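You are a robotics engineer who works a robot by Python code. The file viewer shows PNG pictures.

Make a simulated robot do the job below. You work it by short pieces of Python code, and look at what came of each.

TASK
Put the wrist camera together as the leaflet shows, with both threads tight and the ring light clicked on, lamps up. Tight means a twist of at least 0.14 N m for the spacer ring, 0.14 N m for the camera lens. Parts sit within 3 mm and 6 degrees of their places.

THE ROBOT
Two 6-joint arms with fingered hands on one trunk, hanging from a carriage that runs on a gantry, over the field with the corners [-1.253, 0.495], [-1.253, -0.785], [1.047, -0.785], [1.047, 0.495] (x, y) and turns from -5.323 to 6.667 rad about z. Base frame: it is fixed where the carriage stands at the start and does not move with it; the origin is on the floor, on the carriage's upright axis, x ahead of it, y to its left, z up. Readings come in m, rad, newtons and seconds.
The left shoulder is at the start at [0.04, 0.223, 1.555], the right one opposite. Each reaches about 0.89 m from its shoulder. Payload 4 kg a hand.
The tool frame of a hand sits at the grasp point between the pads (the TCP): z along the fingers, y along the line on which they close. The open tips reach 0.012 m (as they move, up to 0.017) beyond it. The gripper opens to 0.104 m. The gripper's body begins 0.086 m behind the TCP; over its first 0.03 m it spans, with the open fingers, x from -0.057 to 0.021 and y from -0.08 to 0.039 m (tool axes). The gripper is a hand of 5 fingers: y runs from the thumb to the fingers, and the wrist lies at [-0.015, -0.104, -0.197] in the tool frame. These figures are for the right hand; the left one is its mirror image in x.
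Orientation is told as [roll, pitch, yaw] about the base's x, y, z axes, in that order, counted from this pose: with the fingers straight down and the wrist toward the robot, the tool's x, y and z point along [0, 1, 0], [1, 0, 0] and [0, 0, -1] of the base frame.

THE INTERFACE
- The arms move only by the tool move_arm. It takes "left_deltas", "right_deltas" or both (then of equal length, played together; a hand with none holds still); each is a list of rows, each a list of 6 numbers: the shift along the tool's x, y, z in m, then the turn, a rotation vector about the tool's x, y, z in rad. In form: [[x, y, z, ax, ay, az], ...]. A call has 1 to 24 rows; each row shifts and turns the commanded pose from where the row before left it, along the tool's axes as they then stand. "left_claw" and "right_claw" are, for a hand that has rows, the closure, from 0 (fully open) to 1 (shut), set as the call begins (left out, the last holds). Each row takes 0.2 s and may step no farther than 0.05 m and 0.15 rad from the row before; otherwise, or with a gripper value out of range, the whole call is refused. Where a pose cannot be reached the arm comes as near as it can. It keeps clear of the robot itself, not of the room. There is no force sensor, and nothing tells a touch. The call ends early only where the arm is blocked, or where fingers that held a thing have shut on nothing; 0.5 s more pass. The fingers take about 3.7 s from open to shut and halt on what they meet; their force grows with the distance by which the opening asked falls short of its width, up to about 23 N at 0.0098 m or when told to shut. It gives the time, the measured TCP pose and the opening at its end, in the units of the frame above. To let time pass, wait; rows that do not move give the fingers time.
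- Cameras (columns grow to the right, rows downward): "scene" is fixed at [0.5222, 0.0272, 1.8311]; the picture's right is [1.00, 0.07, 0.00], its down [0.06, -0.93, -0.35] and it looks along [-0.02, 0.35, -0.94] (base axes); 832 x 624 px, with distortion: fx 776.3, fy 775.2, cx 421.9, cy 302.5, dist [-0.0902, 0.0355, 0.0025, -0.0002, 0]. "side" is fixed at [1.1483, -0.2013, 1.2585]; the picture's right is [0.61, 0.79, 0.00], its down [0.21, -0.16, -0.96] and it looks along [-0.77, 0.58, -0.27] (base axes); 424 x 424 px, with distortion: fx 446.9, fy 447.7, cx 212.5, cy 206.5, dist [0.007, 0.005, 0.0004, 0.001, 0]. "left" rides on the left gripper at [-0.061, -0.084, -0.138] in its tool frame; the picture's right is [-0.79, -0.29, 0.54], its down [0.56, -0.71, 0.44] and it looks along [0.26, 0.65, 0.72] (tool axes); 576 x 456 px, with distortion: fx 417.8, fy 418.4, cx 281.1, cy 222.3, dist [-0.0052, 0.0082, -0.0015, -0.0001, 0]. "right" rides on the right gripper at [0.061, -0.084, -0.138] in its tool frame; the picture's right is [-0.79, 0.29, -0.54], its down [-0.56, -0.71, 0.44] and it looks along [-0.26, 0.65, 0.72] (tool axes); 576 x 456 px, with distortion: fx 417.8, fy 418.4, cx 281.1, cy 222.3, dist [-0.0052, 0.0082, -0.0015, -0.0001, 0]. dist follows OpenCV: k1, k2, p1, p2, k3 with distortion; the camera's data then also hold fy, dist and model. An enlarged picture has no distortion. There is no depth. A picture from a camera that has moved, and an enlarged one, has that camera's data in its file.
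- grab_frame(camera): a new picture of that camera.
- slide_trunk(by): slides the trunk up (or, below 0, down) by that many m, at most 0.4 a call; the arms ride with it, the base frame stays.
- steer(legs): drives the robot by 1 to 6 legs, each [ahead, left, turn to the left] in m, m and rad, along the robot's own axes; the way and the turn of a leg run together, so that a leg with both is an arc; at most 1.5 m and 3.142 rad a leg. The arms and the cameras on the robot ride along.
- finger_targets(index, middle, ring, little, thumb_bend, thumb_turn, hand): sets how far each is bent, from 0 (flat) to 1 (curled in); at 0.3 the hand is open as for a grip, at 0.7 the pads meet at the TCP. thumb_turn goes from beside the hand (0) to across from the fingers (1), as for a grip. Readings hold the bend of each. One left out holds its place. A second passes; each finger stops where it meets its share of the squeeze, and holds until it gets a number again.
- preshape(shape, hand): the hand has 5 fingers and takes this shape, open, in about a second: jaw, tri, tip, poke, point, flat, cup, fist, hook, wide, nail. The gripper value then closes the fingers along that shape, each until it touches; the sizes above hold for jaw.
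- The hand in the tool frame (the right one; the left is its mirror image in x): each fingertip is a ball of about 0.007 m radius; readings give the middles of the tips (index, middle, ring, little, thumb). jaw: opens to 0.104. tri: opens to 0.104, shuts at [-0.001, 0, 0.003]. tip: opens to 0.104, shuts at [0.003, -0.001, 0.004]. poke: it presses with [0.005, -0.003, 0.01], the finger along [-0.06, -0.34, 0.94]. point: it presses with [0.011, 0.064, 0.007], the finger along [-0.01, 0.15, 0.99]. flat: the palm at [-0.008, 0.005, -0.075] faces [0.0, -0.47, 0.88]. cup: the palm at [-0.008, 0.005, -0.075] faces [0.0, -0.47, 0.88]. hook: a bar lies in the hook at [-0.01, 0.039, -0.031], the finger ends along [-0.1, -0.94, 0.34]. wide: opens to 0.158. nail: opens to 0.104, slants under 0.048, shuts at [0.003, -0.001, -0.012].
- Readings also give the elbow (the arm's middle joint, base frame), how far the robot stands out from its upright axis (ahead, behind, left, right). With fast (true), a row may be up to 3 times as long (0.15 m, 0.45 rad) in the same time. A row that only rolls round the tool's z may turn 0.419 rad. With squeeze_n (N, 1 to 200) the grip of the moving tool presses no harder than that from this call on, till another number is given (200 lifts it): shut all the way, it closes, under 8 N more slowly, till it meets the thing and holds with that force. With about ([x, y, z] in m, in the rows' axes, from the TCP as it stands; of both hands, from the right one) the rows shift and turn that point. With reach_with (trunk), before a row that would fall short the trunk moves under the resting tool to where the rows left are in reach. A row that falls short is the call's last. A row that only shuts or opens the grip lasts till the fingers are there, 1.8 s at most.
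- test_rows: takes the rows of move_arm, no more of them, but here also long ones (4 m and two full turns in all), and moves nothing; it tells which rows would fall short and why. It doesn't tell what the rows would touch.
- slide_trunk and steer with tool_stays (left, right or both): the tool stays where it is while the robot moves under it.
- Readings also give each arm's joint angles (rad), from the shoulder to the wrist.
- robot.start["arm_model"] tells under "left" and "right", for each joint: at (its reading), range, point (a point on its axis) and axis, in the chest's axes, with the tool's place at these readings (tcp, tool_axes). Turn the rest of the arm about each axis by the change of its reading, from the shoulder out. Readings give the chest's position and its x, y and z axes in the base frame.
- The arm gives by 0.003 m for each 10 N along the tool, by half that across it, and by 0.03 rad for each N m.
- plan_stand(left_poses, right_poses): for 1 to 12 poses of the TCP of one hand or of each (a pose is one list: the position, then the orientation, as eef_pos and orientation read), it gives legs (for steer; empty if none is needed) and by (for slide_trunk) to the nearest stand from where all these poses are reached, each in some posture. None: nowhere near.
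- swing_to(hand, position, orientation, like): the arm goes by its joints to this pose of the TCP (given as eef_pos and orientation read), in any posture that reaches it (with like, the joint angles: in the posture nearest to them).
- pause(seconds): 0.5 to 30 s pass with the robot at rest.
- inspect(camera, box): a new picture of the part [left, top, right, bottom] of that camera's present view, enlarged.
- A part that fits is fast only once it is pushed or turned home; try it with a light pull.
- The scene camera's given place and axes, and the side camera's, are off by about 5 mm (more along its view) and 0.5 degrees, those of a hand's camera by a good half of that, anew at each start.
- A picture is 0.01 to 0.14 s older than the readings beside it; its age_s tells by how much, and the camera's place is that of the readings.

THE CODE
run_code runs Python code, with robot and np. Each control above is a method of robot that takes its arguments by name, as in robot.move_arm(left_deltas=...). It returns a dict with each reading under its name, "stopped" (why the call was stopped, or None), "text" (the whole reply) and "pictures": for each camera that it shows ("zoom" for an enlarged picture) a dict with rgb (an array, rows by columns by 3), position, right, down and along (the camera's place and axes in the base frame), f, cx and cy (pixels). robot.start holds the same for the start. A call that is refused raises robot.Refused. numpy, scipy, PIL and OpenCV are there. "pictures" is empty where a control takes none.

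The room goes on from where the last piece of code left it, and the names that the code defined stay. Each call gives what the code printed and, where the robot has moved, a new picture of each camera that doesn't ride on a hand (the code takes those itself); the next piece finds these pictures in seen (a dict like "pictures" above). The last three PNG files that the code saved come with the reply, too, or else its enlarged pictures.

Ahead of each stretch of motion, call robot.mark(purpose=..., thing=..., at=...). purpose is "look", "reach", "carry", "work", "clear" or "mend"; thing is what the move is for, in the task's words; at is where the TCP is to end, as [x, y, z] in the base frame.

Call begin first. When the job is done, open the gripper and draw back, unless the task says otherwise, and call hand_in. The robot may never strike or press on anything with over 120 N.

Request:
begin()

```text
The code runs in /workdir/runs/start0.
time_s: 0.0
left_eef_pos: [0.3213, 0.3653, 1.1025]
left_orientation: [0.0, -0.001, -0.001]
left_grip_width: 0.1035
left_shape: jaw
left_bend: [0.3, 0.3, 0.3, 0.3, 0.3, 0.98]
left_fingertips: [[-0.0111, 0.0584, 0.0025], [0.0106, 0.0595, 0.0041], [0.0304, 0.0592, 0.0008], [0.0553, 0.0545, -0.0183], [0.0001, -0.0591, 0.0019]]
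left_joint angles: [-0.635, 0.672, 0.0, 2.281, 0.22, -0.949, 0.522]
left_elbow: [-0.098, 0.4384, 1.3207]
right_eef_pos: [0.6226, 0.0241, 0.9816]
right_orientation: [-0.002, 0.0, -0.002]
right_grip_width: 0.1039
right_shape: jaw
right_bend: [0.3, 0.3, 0.3, 0.3, 0.3, 0.98]
right_fingertips: [[0.0112, 0.0583, 0.0032], [-0.01, 0.0598, 0.0042], [-0.0308, 0.0583, 0.0], [-0.0546, 0.0549, -0.0179], [-0.0001, -0.0592, 0.0023]]
right_joint angles: [0.618, -0.29, 0.0, 0.653, 2.67, 0.679, -2.773]
right_elbow: [0.256, -0.1236, 1.3032]
trunk travel left (down, up): [-0.728, 0.072]
robot x, y, heading: [0.0004, 0.0002, -0.0]
stands out: [0.698, 0.168, 0.515, 0.292]
chest position: [-0.0002, 0.0, 1.5546]
chest axes: [[1.0, 0.0, 0.0], [0.0, 1.0, 0.0], [0.0, 0.0, 1.0]]
at 0 s; pictures: scene, side
```

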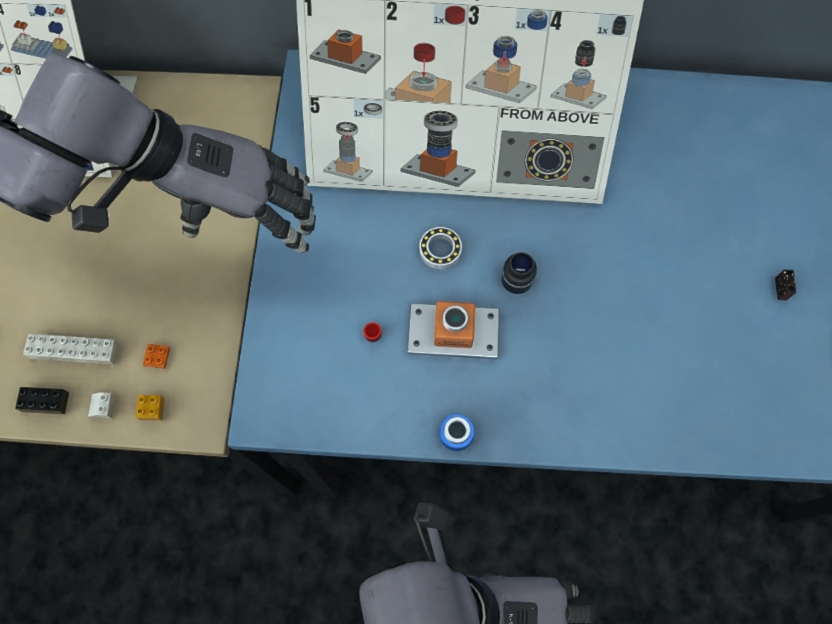

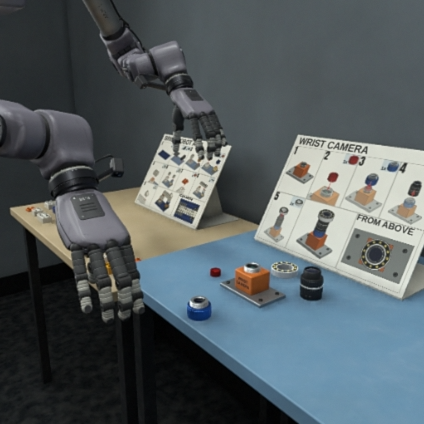

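```python
from PIL import Image
import cv2, json
def save(p,name):
    Image.fromarray(np.asarray(p['rgb']).astype(np.uint8)).save(name)
r=robot.inspect(camera='scene',box=[290,0,650,210]); save(r['pictures']['zoom'],'a.png')
print(r['text'])
r=robot.inspect(camera='scene',box=[345,210,565,460]); save(r['pictures']['zoom'],'b.png')
r=robot.inspect(camera='side',box=[250,125,424,300]); save(r['pictures']['zoom'],'c.png')
print({k:v for k,v in robot.start.items() if k not in('pictures','text')})
print({k:v for k,v in r['pictures']['zoom'].items() if k!='rgb'})
```

```text
2.26 times; it has an f, cx and cy of its own
{'stopped': None, 'time_s': 0.0, 'left_eef_pos': [0.3213, 0.3653, 1.1025], 'left_orientation': [0.0, -0.001, -0.001], 'left_grip_width': 0.1035, 'left_shape': 'jaw', 'left_bend': [0.3, 0.3, 0.3, 0.3, 0.3, 0.98], 'left_fingertips': [[-0.0111, 0.0584, 0.0025], [0.0106, 0.0595, 0.0041], [0.0304, 0.0592, 0.0008], [0.0553, 0.0545, -0.0183], [0.0001, -0.0591, 0.0019]], 'left_joint angles': [-0.635, 0.672, 0.0, 2.281, 0.22, -0.949, 0.522], 'left_elbow': [-0.098, 0.4384, 1.3207], 'right_eef_pos': [0.6226, 0.0241, 0.9816], 'right_orientation': [-0.002, 0.0, -0.002], 'right_grip_width': 0.1039, 'right_shape': 'jaw', 'right_bend': [0.3, 0.3, 0.3, 0.3, 0.3, 0.98], 'right_fingertips': [[0.0112, 0.0583, 0.0032], [-0.01, 0.0598, 0.0042], [-0.0308, 0.0583, 0.0], [-0.0546, 0.0549, -0.0179], [-0.0001, -0.0592, 0.0023]], 'right_joint angles': [0.618, -0.29, 0.0, 0.653, 2.67, 0.679, -2.773], 'right_elbow': [0.256, -0.1236, 1.3032], 'trunk travel left (down, up)': [-0.728, 0.072], 'robot x, y, heading': [0.0004, 0.0002, -0.0], 'stands out': [0.698, 0.168, 0.515, 0.292], 'chest position': [-0.0002, 0.0, 1.5546], 'chest axes': [[1.0, 0.0, 0.0], [0.0, 1.0, 0.0], [0.0, 0.0, 1.0]], 'arm_model':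 {'left': {'at': [-0.63582, 0.67143, 0.0, 2.28062, 0.21991, -0.95033, 0.52168], 'range': [[-1.15192, 2.96706], [-0.40143, 2.56563], [0.0, 0.0], [0.03491, 2.51327], [-2.86234, 2.86234], [-2.00713, 2.00713], [-3.00197, 3.00197]], 'point': [[0.04, 0.1523, 0.0], [0.04, 0.223, 0.0], [-0.008, 0.2872, -0.065], [-0.0956, 0.4371, -0.2347], [-0.0002, 0.4113, -0.2648], [0.2166, 0.3804, -0.2545], [0.2497, 0.3804, -0.2984]], 'axis': [[0.0, -1.0, 0.0], [0.8046, 0.0, -0.5938], [0.0, 0.0, 0.0], [-0.3694, -0.7829, -0.5006], [-0.9132, 0.4055, 0.0399], [-0.398, -0.867, -0.2999], [-0.6018, 0.0, 0.7986]], 'slides': [False, False, False, False, False, False, False], 'tcp': [0.321, 0.3654, -0.4517], 'tool_axes': [[0.0, 1.0, 0.0], [1.0, 0.0, 0.0], [0.0, 0.0, -1.0]]}, 'right': {'at': [0.61837, -0.2899, 0.0, 0.6524, 2.67, 0.67911, -2.77263], 'range': [[-1.15192, 2.96706], [-0.40143, 2.56563], [0.0, 0.0], [0.03491, 2.51327], [-2.86234, 2.86234], [-2.00713, 2.00713], [-3.00197, 3.00197]], 'point': [[0.04, -0.1524, 0.0], [0.04, -0.223, 0.0], [0.0973, -0.1935, -0.0806], [0.2558, -0.1246, -0.2511], [0.3389, -0.0969, -0.306], [0.5175, 0.0092, -0.376], [0.5506, 0.0092, -0.4199]], 'axis': [[0.0, -1.0, 0.0], [-0.8149, 0.0, -0.5797], [0.0, 0.0, 0.0], [0.1657, -0.9583, -0.233], [0.9361, 0.2272, -0.2686], [-0.2886, 0.9325, -0.217], [0.602, 0.0005, -0.7985]], 'slides': [False, False, False, False, False, False, False], 'tcp': [0.622, 0.0243, -0.5732], 'tool_axes': [[-0.0006, 1.0, 0.0001], [1.0, 0.0006, 0.0002], [0.0002, 0.0001, -1.0]]}}}
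{'position': array([ 1.1483, -0.2013,  1.2585]), 'right': array([0.6071, 0.7946, 0.    ]), 'down': array([ 0.2142, -0.1637, -0.963 ]), 'along': array([-0.7652,  0.5846, -0.2696]), 'f': 1085.3, 'cx': -89.6, 'cy': 197.5, 'age_s': 0.071}
at 0 s; pictures: a.png, b.png, c.png
```

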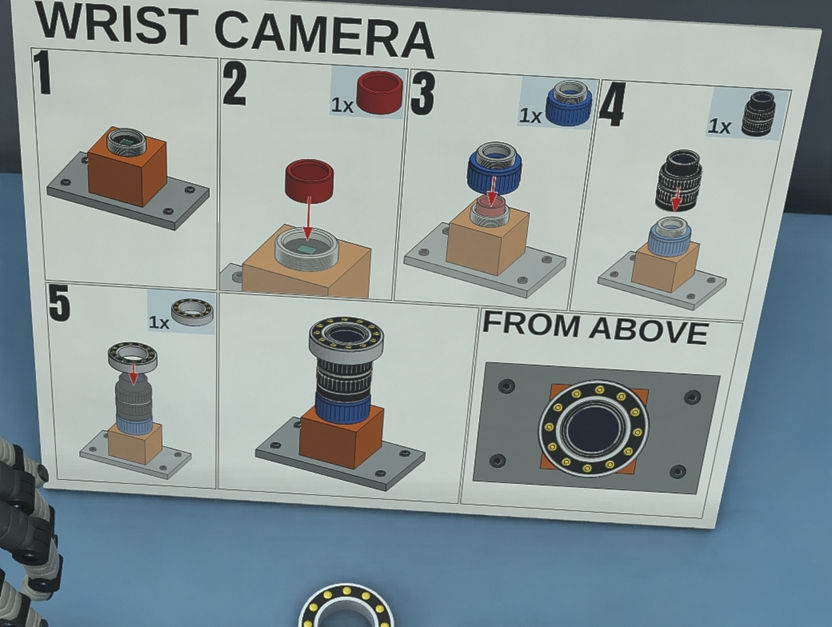

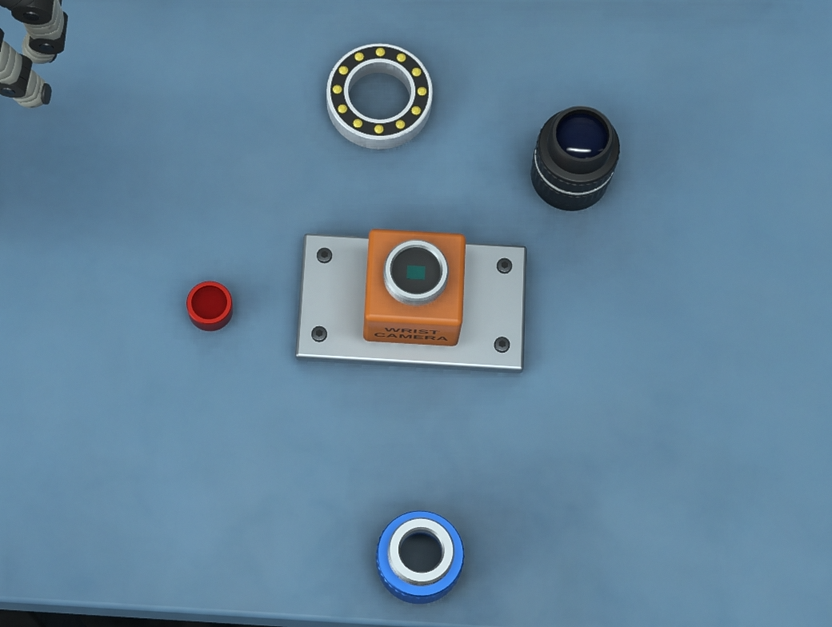

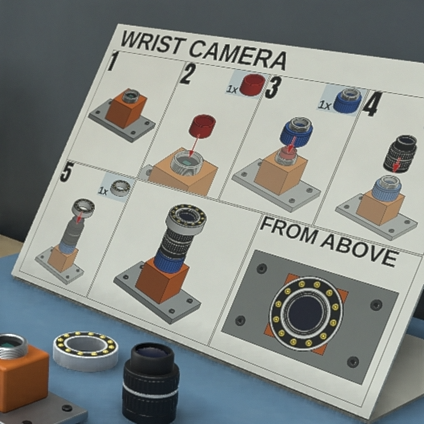

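```python
r=robot.inspect(camera='scene',box=[380,0,520,105]); save(r['pictures']['zoom'],'a.png')
r=robot.inspect(camera='scene',box=[490,5,630,110]); save(r['pictures']['zoom'],'b.png')
r=robot.inspect(camera='scene',box=[310,90,490,195]); save(r['pictures']['zoom'],'c.png')
```

```text
at 0 s; pictures: a.png, b.png, c.png
```

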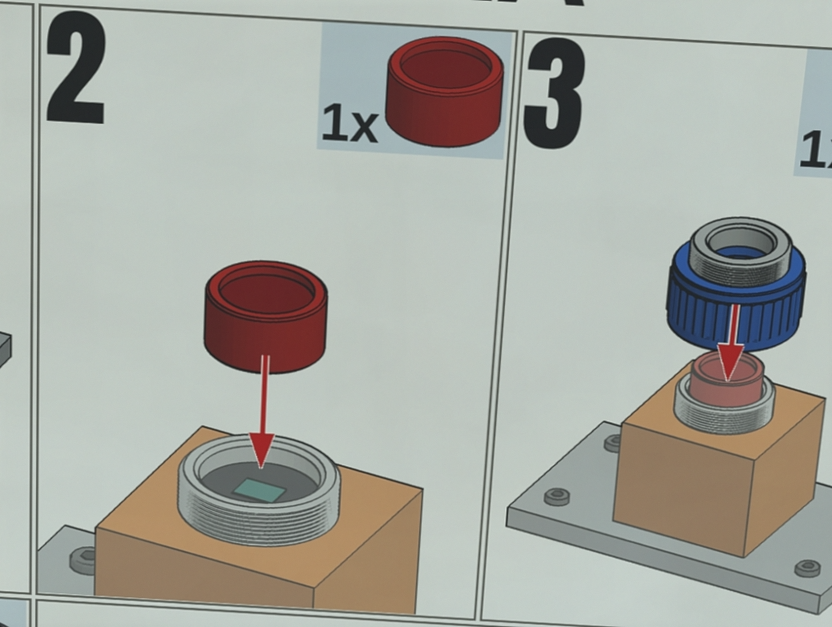

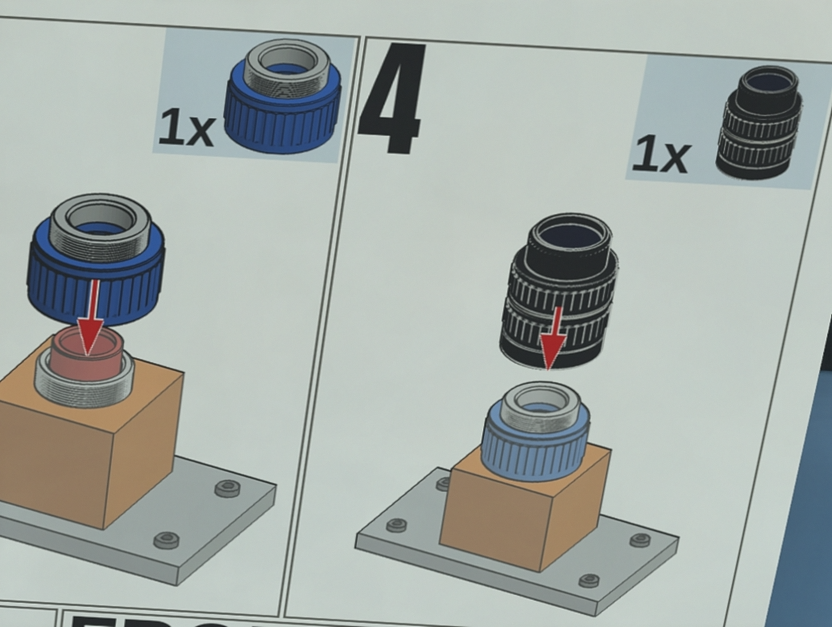

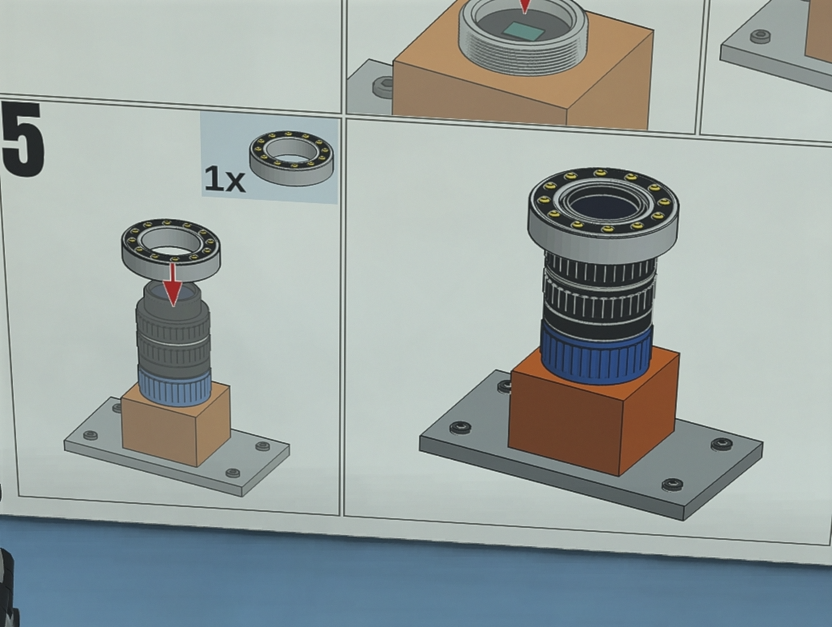

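```python
Z={}
def zoom(cam,box,name,scale=1):
    r=robot.inspect(camera=cam,box=box); p=r['pictures']['zoom']; Z[name]=p
    im=Image.fromarray(np.asarray(p['rgb']).astype(np.uint8))
    if scale!=1: im=im.resize((im.width*scale,im.height*scale),Image.BICUBIC)
    im.save(name+'.png'); print(name,r['text'],p['rgb'].shape,p['f'],p['cx'],p['cy'])
    return p
zoom('side',[205,245,280,320],'s1',2)
zoom('side',[262,245,333,316],'s2',2)
zoom('side',[170,258,241,329],'s3',2)
```

```text
s1 5.65 times; it has an f, cx and cy of its own (424, 424, 3) 2526.7 42.5 -216.5
s2 5.98 times; it has an f, cx and cy of its own (424, 424, 3) 2671.3 -295.3 -229.2
s3 5.97 times; it has an f, cx and cy of its own (424, 424, 3) 2668.2 253.7 -306.1
at 0 s; pictures: s1.png, s2.png, s3.png
```

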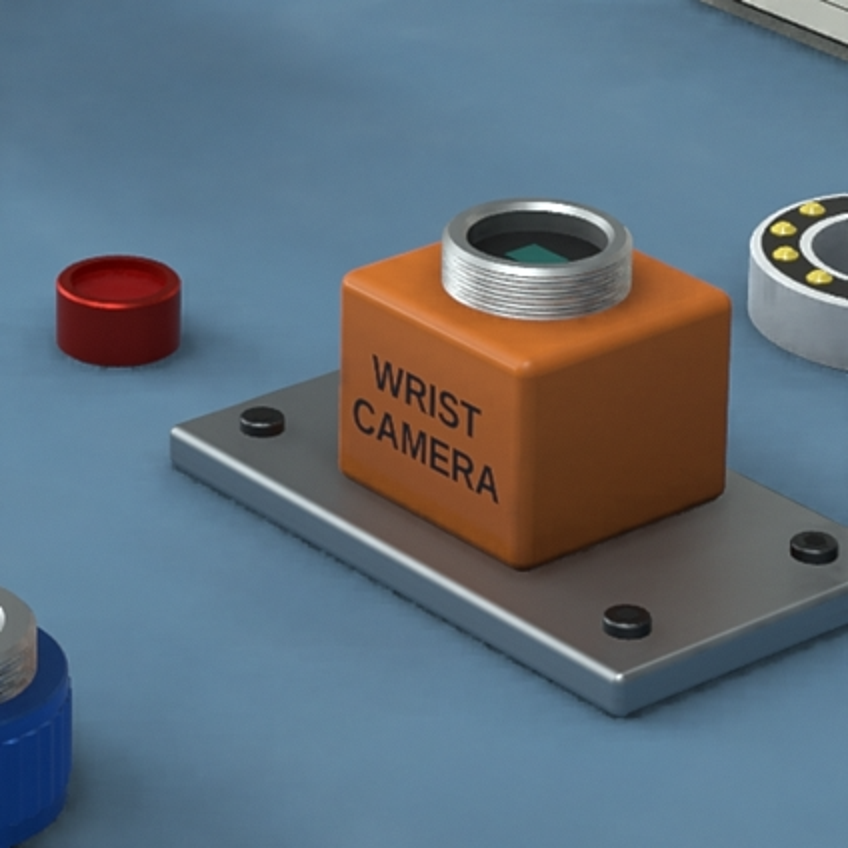

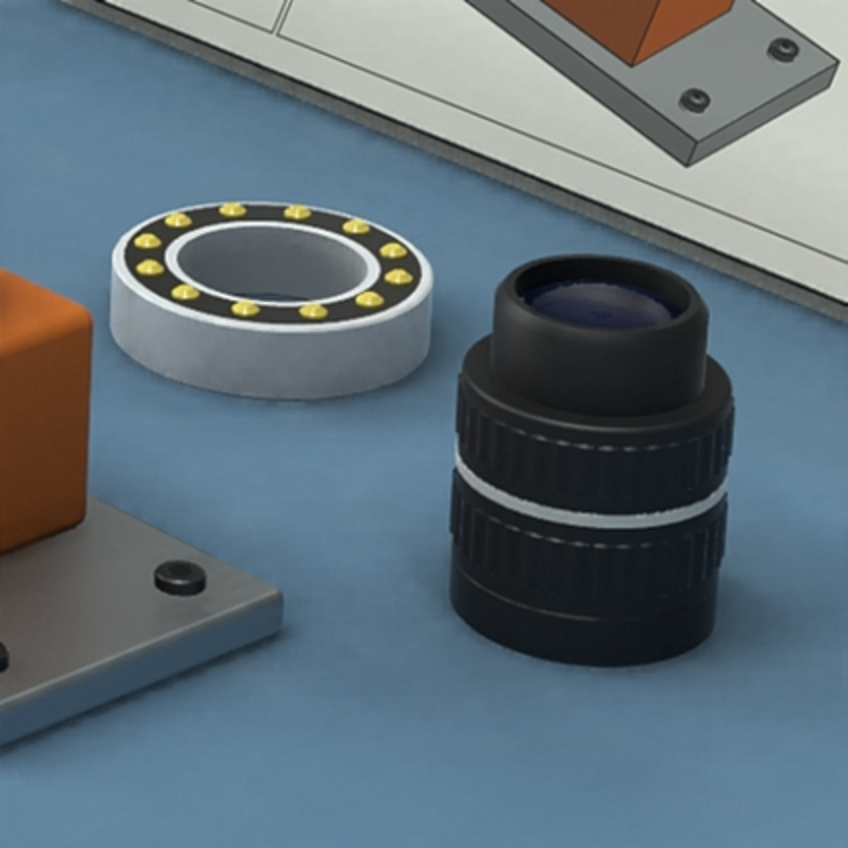

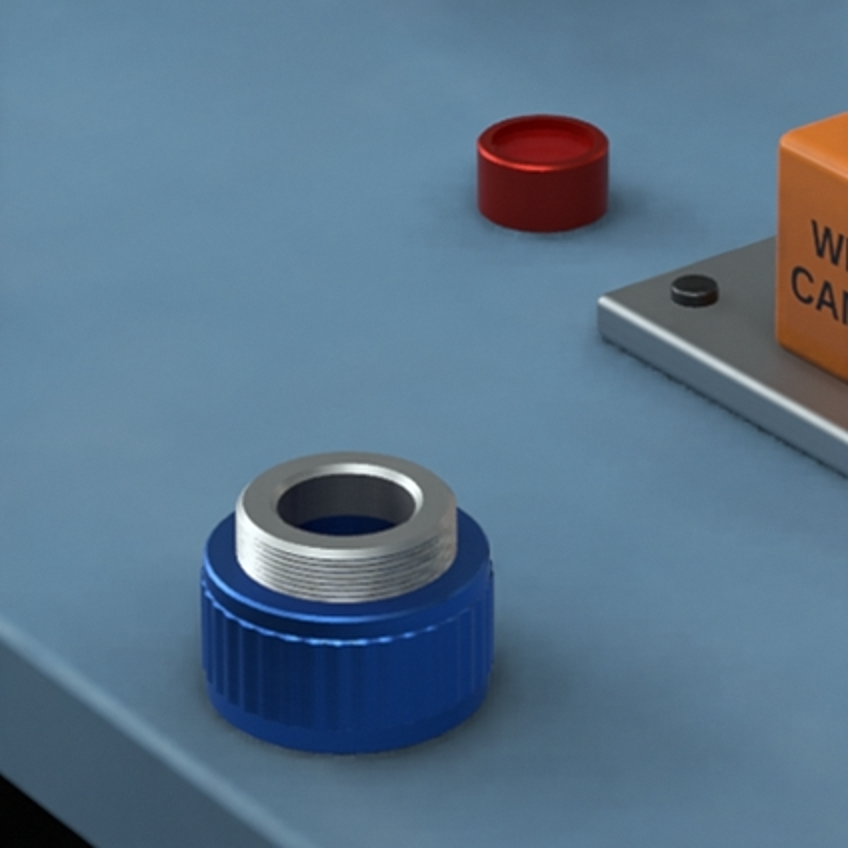

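```python
zoom('scene',[360,275,499,379],'t1')
zoom('scene',[408,205,547,309],'t2')
zoom('scene',[390,365,529,469],'t3')
```

```text
t1 5.98 times; it has an f, cx and cy of its own (627, 832, 3) 4641.7 370.1 166.8
t2 5.96 times; it has an f, cx and cy of its own (627, 832, 3) 4627.6 83.0 586.5
t3 5.96 times; it has an f, cx and cy of its own (627, 832, 3) 4627.6 190.5 -371.9
at 0 s; pictures: t1.png, t2.png, t3.png
```

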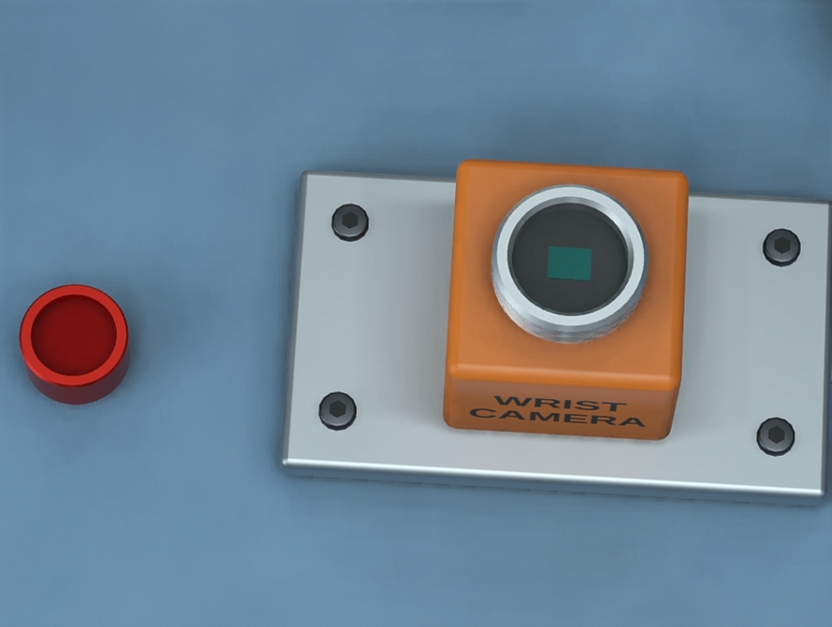

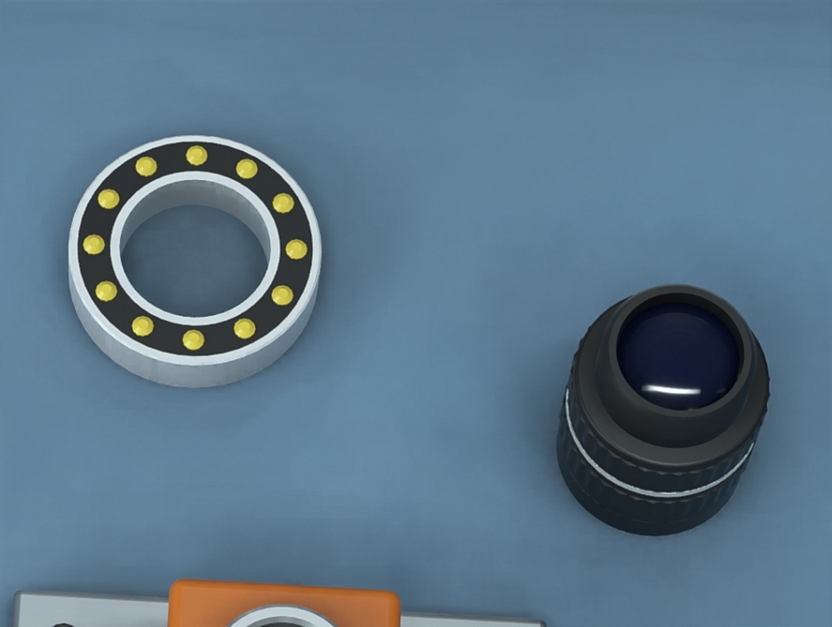

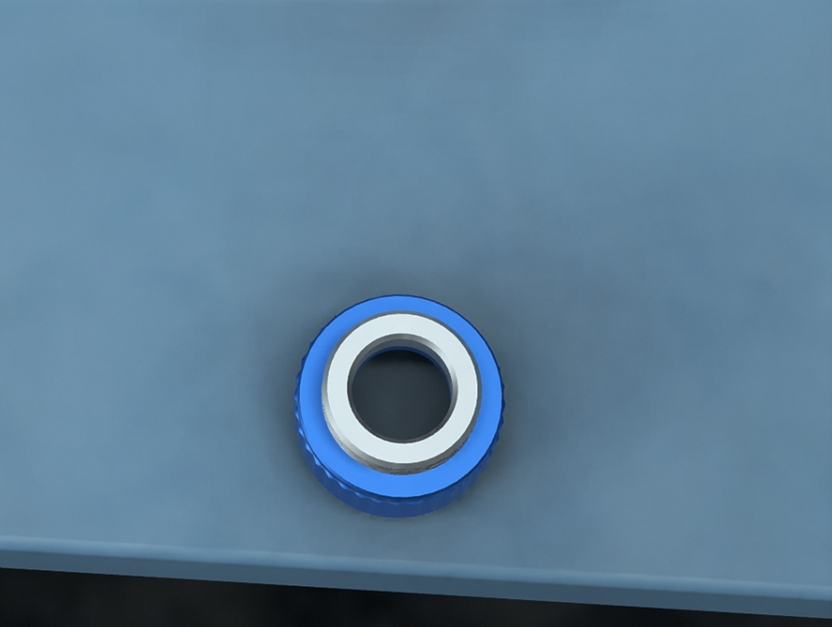

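```python
def ray(p,u,v):
    d=np.array(p['along'])+(u-p['cx'])/p['f']*np.array(p['right'])+(v-p['cy'])/p.get('fy',p['f'])*np.array(p['down'])
    return np.array(p['position'],float),d/np.linalg.norm(d)
def tri(*rs):
    A=np.zeros((3,3));b=np.zeros(3)
    for o,d in rs:
        M=np.eye(3)-np.outer(d,d);A+=M;b+=M@o
    x=np.linalg.solve(A,b)
    return x,[np.linalg.norm(np.cross(x-o,d)) for o,d in rs]
def proj(p,X):
    X=np.asarray(X)-np.array(p['position']); z=X@np.array(p['along'])
    return np.stack([p['cx']+p['f']*(X@np.array(p['right']))/z,p['cy']+p['f']*(X@np.array(p['down']))/z],-1)
def onz(p,u,v,z):
    o,d=ray(p,u,v); return o+d*(z-o[2])/d[2]
np.set_printoptions(precision=4,suppress=True,linewidth=160)
pts={'filter':(('t1',74.5,335,109),('s1',118.5,280,125)),'mount':(('t1',570.5,256,156),('s1',537,235,191)),
'ring':(('t2',195,249,253),('s2',273,263,322)),'lens':(('t2',680,352,152),('s2',602,294,215)),'spacer':(('t3',402.5,388,158),('s3',347,500,221)),
'sc1':(('t1',338,409,38),('s1',262,416,46)),'sc2':(('t1',776,435,38),('s1',627,616,48)),'sc3':(('t1',782,245,38),('s1',814,542,48))}
P={}
for k,(a,b) in pts.items():
    x,e=tri(ray(Z[a[0]],a[1],a[2]),ray(Z[b[0]],b[1]/2,b[2]/2)); P[k]=x
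    da=(x-Z[a[0]]['position'])@Z[a[0]]['along']; db=(x-Z[b[0]]['position'])@Z[b[0]]['along']
    print(k,x,np.array(e),'diam',a[3]*da/Z[a[0]]['f'],b[3]/2*db/Z[b[0]]['f'])
r=robot.grab_frame(camera='right'); save(r['pictures']['right'],'a.png')
r=robot.grab_frame(camera='left'); save(r['pictures']['left'],'b.png')
print({k:v for k,v in r['pictures']['left'].items() if k!='rgb'})
print(r.keys())
```

```text
filter [0.4362 0.3489 0.8636] [0.0016 0.0016] diam 0.02396700402609936 0.024068040684680582
mount [0.5431 0.3591 0.9066] [0.0014 0.0014] diam 0.03298249223612147 0.03347114599727619
ring [0.5189 0.4772 0.8644] [0.0021 0.0021] diam 0.058118714475357644 0.05933545830075715
lens [0.6259 0.4402 0.9054] [0.0017 0.0017] diam 0.0331454138961594 0.03501043768322273
spacer [0.5536 0.2214 0.88  ] [0.001 0.001] diam 0.032692707135911714 0.03330488532640321
sc1 [0.4951 0.3366 0.8606] [0.0014 0.0014] diam 0.008331812654064115 0.008389259904907489
sc2 [0.5911 0.3373 0.8596] [0.0013 0.0013] diam 0.008322036863439842 0.008061846916912072
sc3 [0.5909 0.3816 0.8597] [0.0014 0.0014] diam 0.008449289243417656 0.008309221055982516
{'position': array([0.2365, 0.3056, 1.2396]), 'right': array([-0.2897, -0.7886, -0.5423]), 'down': array([-0.7055,  0.5589, -0.4358]), 'along': array([ 0.6467,  0.2564, -0.7183]), 'f': 417.8, 'cx': 281.1, 'cy': 222.3, 'fy': 418.4, 'dist': array([-0.0052,  0.0082, -0.0015, -0.0001,  0.    ]), 'model': 'radial', 'age_s': 0.09}
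dict_keys(['stopped', 'text', 'taken', 'pictures'])
at 0 s; pictures: a.png, b.png
```

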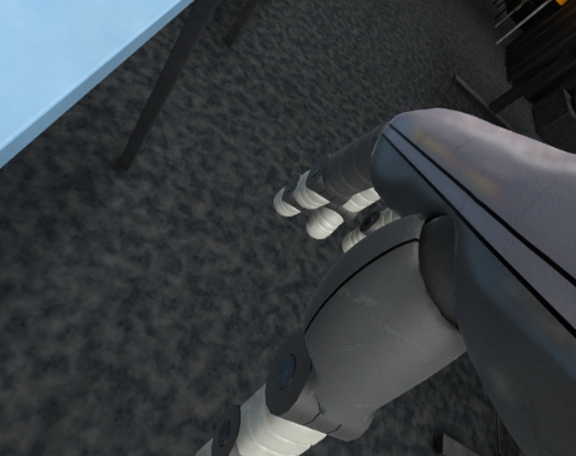

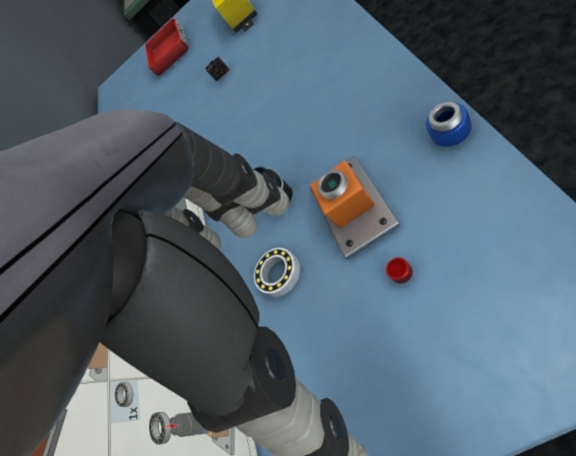

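```python
from scipy.spatial.transform import Rotation as Rot
from scipy.optimize import least_squares
AM=robot.start['arm_model']
R0=np.array([[0,1,0],[1,0,0],[0,0,-1.]]).T
def Rori(o): return Rot.from_euler('xyz',o).as_matrix()@R0
def oriR(R): return Rot.from_matrix(R@R0.T).as_euler('xyz')
def fk(hand,q,chest=np.array([0,0,1.5546]),head=0,allp=False):
    m=AM[hand]; R=np.eye(3); t=np.zeros(3); ps=[]
    for i in range(7):
        ax=np.array(m['axis'][i]); p=np.array(m['point'][i])
        ps.append(R@p+t)
        if np.linalg.norm(ax)<.5: continue
        Ri=Rot.from_rotvec(ax/np.linalg.norm(ax)*(q[i]-m['at'][i])).as_matrix()
        t=t+R@(p-Ri@p); R=R@Ri
    H=Rot.from_euler('z',head).as_matrix()
    pos=H@(R@np.array(m['tcp'])+t)+chest; Rt=H@R@np.array(m['tool_axes']).T
    if allp: return pos,Rt,[H@p+chest for p in ps]
    return pos,Rt
def ik(hand,pos,R,q0,chest=np.array([0,0,1.5546]),head=0):
    m=AM[hand]; idx=[0,1,3,4,5,6]; rg=np.array(m['range'])[idx]
    def f(x):
        q=np.zeros(7);q[idx]=x; p,Rt=fk(hand,q,chest,head)
        return np.r_[p-pos,0.2*Rot.from_matrix(Rt@R.T).as_rotvec()]
    s=least_squares(f,np.clip(np.array(q0)[idx],rg[:,0]+1e-4,rg[:,1]-1e-4),bounds=(rg[:,0],rg[:,1]))
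    q=np.zeros(7);q[idx]=s.x; return q,np.linalg.norm(s.fun)
q0=np.array(robot.start['left_joint angles'])
for sgn in (1,-1):
    q=q0
    for yaw in np.arange(0,3.2,0.25)*sgn:
        q,e=ik('left',np.array([0.543,0.359,0.92]),Rori([0,0,yaw]),q)
        print(round(yaw,2),q,round(e,4),fk('left',q,allp=True)[2][3])
        if e>0.01:break
zoom('left',[300,150,420,290],'l1')
zoom('left',[235,225,331,305],'l2')
zoom('left',[400,85,496,165],'l3')
for u,v in [(308,185),(603,203)]: print(onz(robot.start['pictures']['scene'],u,v,0.85))
```

```text
0.0 [ 0.2656  0.1685  0.      1.0229  0.2589 -0.6541 -0.1442] 0.0 [0.1583 0.2808 1.2352]
0.25 [ 0.2556  0.1174  0.      0.9919 -0.0688 -0.6222  0.3   ] 0.0 [0.1557 0.2634 1.2316]
0.5 [ 0.2698  0.0763  0.      0.9288 -0.3672 -0.6536  0.7319] 0.0 [0.1606 0.2493 1.232 ]
0.75 [ 0.3078  0.043   0.      0.8462 -0.5817 -0.7422  1.1   ] 0.0 [0.173  0.2379 1.2362]
1.0 [ 0.3717  0.0153  0.      0.7362 -0.7092 -0.8591  1.4048] 0.0 [0.1932 0.2283 1.2451]
1.25 [ 0.4668 -0.0057  0.      0.5783 -0.7698 -0.9739  1.677 ] 0.0 [0.2219 0.2211 1.261 ]
1.5 [ 0.623  -0.0177  0.      0.3003 -0.7887 -1.0411  1.9649] 0.0 [0.2653 0.2169 1.2929]
1.75 [ 0.7648 -0.0205  0.      0.0491 -0.7501 -1.061   2.2197] 0.0104 [0.3    0.216  1.3273]
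-0.0 [ 0.2656  0.1685  0.      1.0229  0.2589 -0.6541 -0.1442] 0.0 [0.1583 0.2808 1.2352]
-0.25 [ 0.3046  0.2223  0.      0.9986  0.5537 -0.7329 -0.5564] 0.0 [0.1695 0.2989 1.2435]
-0.5 [ 0.3804  0.2663  0.      0.901   0.7815 -0.8414 -0.933 ] 0.0 [0.1914 0.3136 1.2576]
-0.75 [ 0.5134  0.2921  0.      0.693   0.9298 -0.9577 -1.3003] 0.0 [0.2282 0.3221 1.2825]
-1.0 [ 0.7158  0.2967  0.      0.3439  0.9856 -1.0234 -1.6842] 0.0068 [0.2788 0.3237 1.3262]
-1.25 [ 0.7352  0.2895  0.      0.3402  0.9315 -1.1264 -1.8597] 0.0212 [0.2836 0.3213 1.3303]
l1 3.25 times; it has an f, cx and cy of its own (454, 576, 3) 1357.0 31.3 234.1
l2 5.68 times; it has an f, cx and cy of its own (454, 576, 3) 2372.0 277.0 -15.2
l3 5.68 times; it has an f, cx and cy of its own (454, 576, 3) 2374.5 -660.9 778.4
[0.3223 0.5651 0.85  ]
[0.7435 0.5645 0.85  ]
at 0 s; pictures: l1.png, l2.png, l3.png
```

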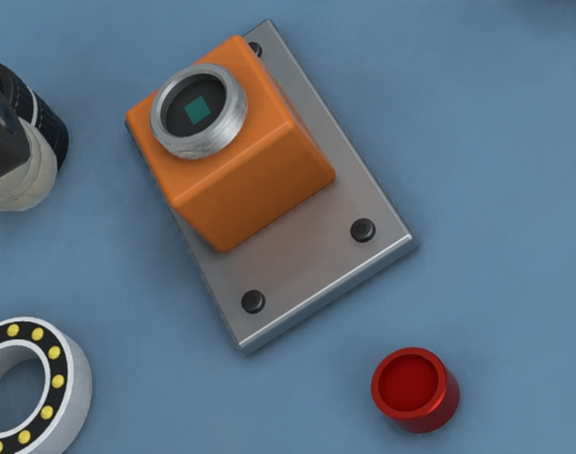

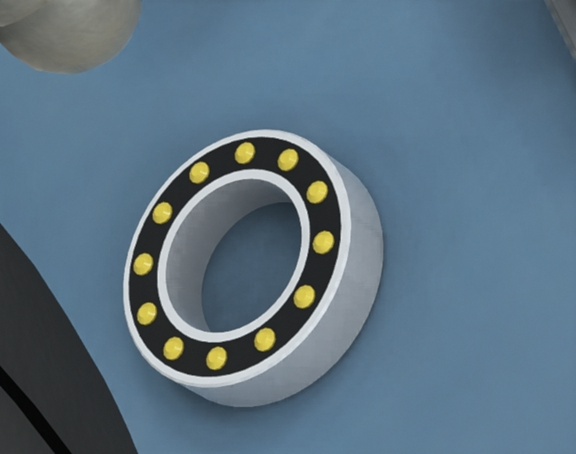

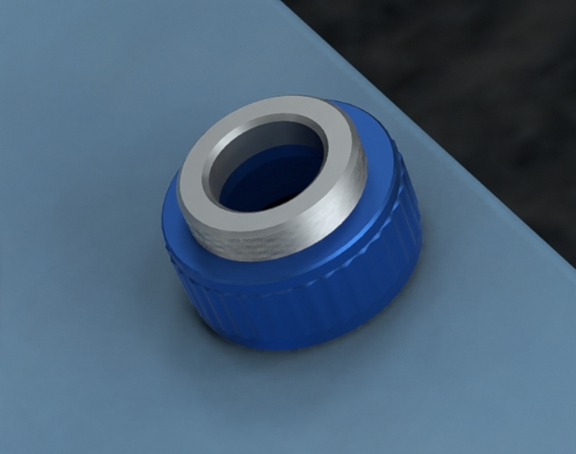

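```python
for dz in (-0.08,-0.12,-0.16,-0.2):
    ch=np.array([0,0,1.5546+dz]); print('dz',dz)
    for name,pos in [('cam',[0.543,0.359,0.915]),('camhi',[0.543,0.359,0.98]),('filter',[0.436,0.349,0.862]),('spacer',[0.5536,0.2214,0.865]),('lens',[0.626,0.44,0.88]),('ring',[0.519,0.477,0.862])]:
        out=[]
        for sgn in (-1,1):
            q=q0; last=None
            for yaw in np.arange(0,3.2,0.1)*sgn+0.3:
                q,e=ik('left',np.array(pos),Rori([0,0,yaw]),q,ch)
                if e>1e-3 or q[3]<0.45:break
                last=(round(yaw,2),q.round(2))
            out.append(last)
        print('  ',name,out)
```

```text
dz -0.08
   cam [(np.float64(-1.4), array([ 0.76,  0.32,  0.  ,  0.5 ,  0.88, -1.43, -1.83])), (np.float64(1.9), array([ 0.65, -0.03,  0.  ,  0.56, -0.63, -1.48,  2.07]))]
   camhi [(np.float64(-1.8), array([ 0.86,  0.3 ,  0.  ,  0.54,  0.76, -1.74, -2.05])), (np.float64(2.4), array([ 0.82, -0.  ,  0.  ,  0.48, -0.43, -1.79,  2.41]))]
   filter [(np.float64(-2.2), array([ 0.63,  0.24,  0.  ,  0.54,  0.62, -1.7 , -2.47])), (np.float64(2.9), array([ 0.64,  0.04,  0.  ,  0.45, -0.13, -1.72,  2.89]))]
   spacer [(np.float64(-1.3), array([ 0.64,  0.09,  0.  ,  0.63,  0.76, -1.22, -1.6 ])), (np.float64(1.3), array([ 0.51, -0.23,  0.  ,  0.55, -0.94, -1.16,  1.84]))]
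   lens [None, None]
   ring [(np.float64(-0.6), array([ 0.55,  0.48,  0.  ,  0.58,  1.11, -0.96, -1.35])), (np.float64(1.6), array([ 0.55,  0.16,  0.  ,  0.49, -0.58, -1.09,  1.81]))]
dz -0.12
   cam [(np.float64(-1.6), array([ 0.77,  0.32,  0.  ,  0.63,  0.84, -1.63, -1.89])), (np.float64(2.2), array([ 0.75, -0.02,  0.  ,  0.52, -0.52, -1.68,  2.27]))]
   camhi [(np.float64(-2.1), array([ 0.97,  0.26,  0.  ,  0.46,  0.62, -1.89, -2.29])), (np.float64(2.6), array([ 0.87,  0.02,  0.  ,  0.54, -0.34, -1.96,  2.54]))]
   filter [(np.float64(-2.8), array([ 0.6 ,  0.14,  0.  ,  0.72,  0.27, -1.96, -2.9 ])), (np.float64(3.0), array([ 0.56,  0.06,  0.  ,  0.76, -0.07, -1.95,  2.95]))]
   spacer [(np.float64(-1.6), array([ 0.73,  0.09,  0.  ,  0.61,  0.71, -1.45, -1.79])), (np.float64(1.7), array([ 0.66, -0.24,  0.  ,  0.45, -0.82, -1.43,  2.12]))]
   lens [(np.float64(-0.3), array([ 0.74,  0.34,  0.  ,  0.52,  0.76, -0.81, -0.87])), (np.float64(1.0), array([ 0.68,  0.14,  0.  ,  0.48, -0.55, -0.84,  1.24]))]
   ring [(np.float64(-0.9), array([ 0.65,  0.51,  0.  ,  0.53,  1.1 , -1.21, -1.59])), (np.float64(1.9), array([ 0.63,  0.16,  0.  ,  0.51, -0.51, -1.34,  1.97]))]
dz -0.16
   cam [(np.float64(-1.9), array([ 0.89,  0.29,  0.  ,  0.53,  0.72, -1.8 , -2.12])), (np.float64(2.5), array([ 0.85,  0.01,  0.  ,  0.48, -0.38, -1.85,  2.49]))]
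   camhi [(np.float64(-1.8), array([ 0.75,  0.35,  0.  ,  1.01,  0.91, -1.99, -1.78])), (np.float64(2.2), array([ 0.7 , -0.02,  0.  ,  0.95, -0.58, -2.  ,  2.06]))]
   filter [(np.float64(-2.1), array([ 0.42,  0.32,  0.  ,  1.17,  0.84, -1.98, -2.1 ])), (np.float64(2.5), array([ 0.4 , -0.01,  0.  ,  1.09, -0.42, -2.  ,  2.43]))]
   spacer [(np.float64(-1.9), array([ 0.84,  0.07,  0.  ,  0.54,  0.64, -1.64, -2.  ])), (np.float64(1.9), array([ 0.69, -0.25,  0.  ,  0.54, -0.74, -1.62,  2.2 ]))]
   lens [(np.float64(-0.5), array([ 0.74,  0.39,  0.  ,  0.65,  0.82, -1.02, -1.  ])), (np.float64(1.3), array([ 0.74,  0.11,  0.  ,  0.51, -0.59, -1.1 ,  1.47]))]
   ring [(np.float64(-1.1), array([ 0.66,  0.54,  0.  ,  0.64,  1.08, -1.4 , -1.65])), (np.float64(2.2), array([ 0.74,  0.17,  0.  ,  0.46, -0.43, -1.55,  2.15]))]
dz -0.2
   cam [(np.float64(-2.2), array([ 0.99,  0.25,  0.  ,  0.48,  0.58, -1.96, -2.35])), (np.float64(2.5), array([ 0.81,  0.01,  0.  ,  0.69, -0.41, -2.01,  2.42]))]
   camhi [(np.float64(-1.6), array([ 0.67,  0.42,  0.  ,  1.25,  1.05, -1.97, -1.46])), (np.float64(1.9), array([ 0.62, -0.04,  0.  ,  1.2 , -0.69, -1.98,  1.69]))]
   filter [(np.float64(-1.9), array([ 0.34,  0.41,  0.  ,  1.4 ,  1.03, -1.96, -1.78])), (np.float64(2.2), array([ 0.32, -0.05,  0.  ,  1.31, -0.6 , -1.99,  2.07]))]
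   spacer [(np.float64(-2.2), array([ 0.94,  0.03,  0.  ,  0.46,  0.53, -1.8 , -2.21])), (np.float64(2.2), array([ 0.8 , -0.24,  0.  ,  0.5 , -0.6 , -1.81,  2.42]))]
   lens [(np.float64(-0.7), array([ 0.8 ,  0.42,  0.  ,  0.67,  0.87, -1.21, -1.15])), (np.float64(1.5), array([ 0.8 ,  0.1 ,  0.  ,  0.54, -0.59, -1.3 ,  1.58]))]
   ring [(np.float64(-1.3), array([ 0.71,  0.55,  0.  ,  0.68,  1.04, -1.59, -1.74])), (np.float64(2.4), array([ 0.79,  0.19,  0.  ,  0.51, -0.37, -1.72,  2.26]))]
at 0 s; pictures: none, as the robot has not moved
```

```python
S={}
def show(r,full=False):
    global last
    last=r
    print('t',r['time_s'],'stop',r['stopped'],'pos',r['left_eef_pos'],'ori',r['left_orientation'],'w',r['left_grip_width'])
    if full: print(' bend',r['left_bend'],'\n tips',r['left_fingertips'],'\n q',r['left_joint angles'],'chest',r['chest position'])
robot.mark(purpose='reach',thing='red filter',at=[0.436,0.349,0.864])
r=robot.slide_trunk(by=-0.12); show(r)
r=robot.preshape(shape='tri',hand='left'); show(r,True)
print(r['text'])
def hand(name):
    p=robot.grab_frame(camera='left')['pictures']['left']; Z[name]=p; save(p,name+'.png'); return p
p=hand('h1'); print({k:v for k,v in p.items() if k!='rgb'})
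```

```text
t 2.0 stop None pos [0.3202, 0.3646, 0.983] ori [0.0, -0.001, -0.001] w 0.1035
t 2.9 stop None pos [0.32, 0.3647, 0.9826] ori [0.0, -0.001, -0.001] w 0.1037
 bend [0.3, 0.3, 0.92, 0.92, 0.3, 0.98] 
 tips [[-0.0111, 0.0584, 0.0025], [0.0106, 0.0595, 0.0041], [0.0256, -0.0073, -0.0505], [0.0413, -0.0088, -0.0555], [0.0001, -0.0591, 0.0019]] 
 q [-0.635, 0.674, 0.0, 2.283, 0.22, -0.953, 0.524] chest [-0.0003, -0.0003, 1.4351]
time_s: 2.9
left_eef_pos: [0.32, 0.3647, 0.9826]
left_orientation: [0.0, -0.001, -0.001]
left_grip_width: 0.1037
left_shape: tri
left_bend: [0.3, 0.3, 0.92, 0.92, 0.3, 0.98]
left_fingertips: [[-0.0111, 0.0584, 0.0025], [0.0106, 0.0595, 0.0041], [0.0256, -0.0073, -0.0505], [0.0413, -0.0088, -0.0555], [0.0001, -0.0591, 0.0019]]
left_joint angles: [-0.635, 0.674, 0.0, 2.283, 0.22, -0.953, 0.524]
left_elbow: [-0.0981, 0.4365, 1.1992]
right_eef_pos: [0.6212, 0.0247, 0.8612]
right_orientation: [-0.002, 0.0, -0.002]
right_grip_width: 0.1039
right_shape: jaw
right_bend: [0.3, 0.3, 0.3, 0.3, 0.3, 0.98]
right_fingertips: [[0.0112, 0.0583, 0.0032], [-0.01, 0.0598, 0.0042], [-0.0308, 0.0583, 0.0], [-0.0546, 0.0549, -0.0179], [-0.0001, -0.0592, 0.0023]]
right_joint angles: [0.618, -0.29, 0.0, 0.654, 2.67, 0.681, -2.773]
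right_elbow: [0.2541, -0.1238, 1.1833]
trunk travel left (down, up): [-0.608, 0.192]
robot x, y, heading: [0.0004, 0.0002, -0.0]
stands out: [0.698, 0.168, 0.516, 0.292]
chest position: [-0.0003, -0.0003, 1.4351]
chest axes: [[1.0, 0.0, 0.0], [0.0, 1.0, 0.0], [0.0, 0.0, 1.0]]
{'position': array([0.237 , 0.3049, 1.1208]), 'right': array([-0.2882, -0.7887, -0.543 ]), 'down': array([-0.7064,  0.558 , -0.4355]), 'along': array([ 0.6465,  0.258 , -0.718 ]), 'f': 417.8, 'cx': 281.1, 'cy': 222.3, 'fy': 418.4, 'dist': array([-0.0052,  0.0082, -0.0015, -0.0001,  0.    ]), 'model': 'radial', 'age_s': 0.094}
at 3 s; pictures: scene, side, h1.png
```

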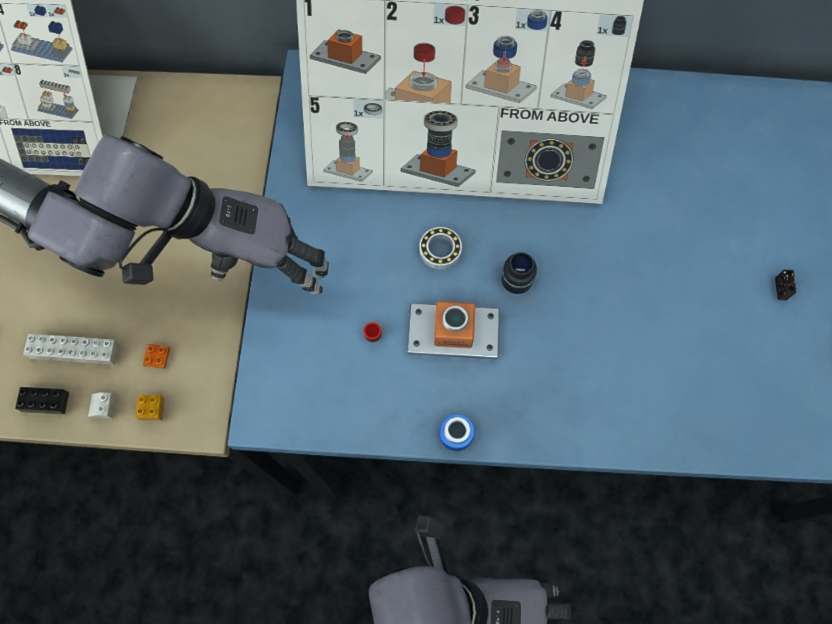

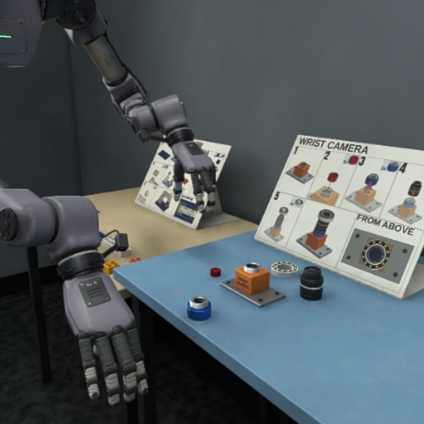

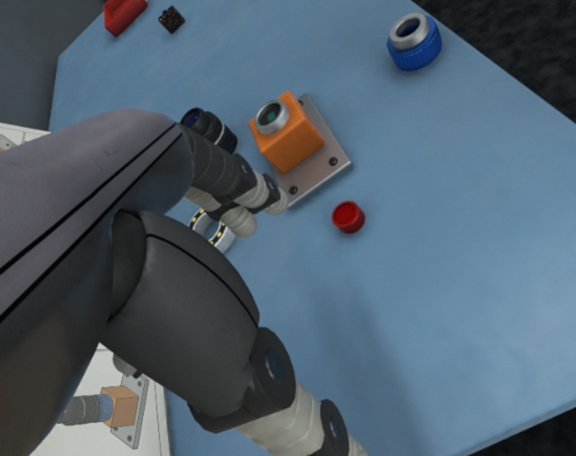

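```python
S['l']=robot.start; S['m']=last
p=zoom('left',[235,80,375,200],'m1');print(p['position'],p['along'])
p=zoom('left',[280,165,376,241],'m2');print(p['position'],p['along'])
p=zoom('left',[368,4,464,80],'m3');print(p['position'],p['along'])
```

```text
m1 3.80 times; it has an f, cx and cy of its own (454, 576, 3) 1585.8 197.3 538.8
[0.237  0.3049 1.1208] [ 0.6465  0.258  -0.718 ]
m2 5.99 times; it has an f, cx and cy of its own (454, 576, 3) 2502.3 6.8 342.5
[0.237  0.3049 1.1208] [ 0.6465  0.258  -0.718 ]
m3 6.00 times; it has an f, cx and cy of its own (454, 576, 3) 2505.6 -521.1 1305.1
[0.237  0.3049 1.1208] [ 0.6465  0.258  -0.718 ]
at 3 s; pictures: m1.png, m2.png, m3.png
```

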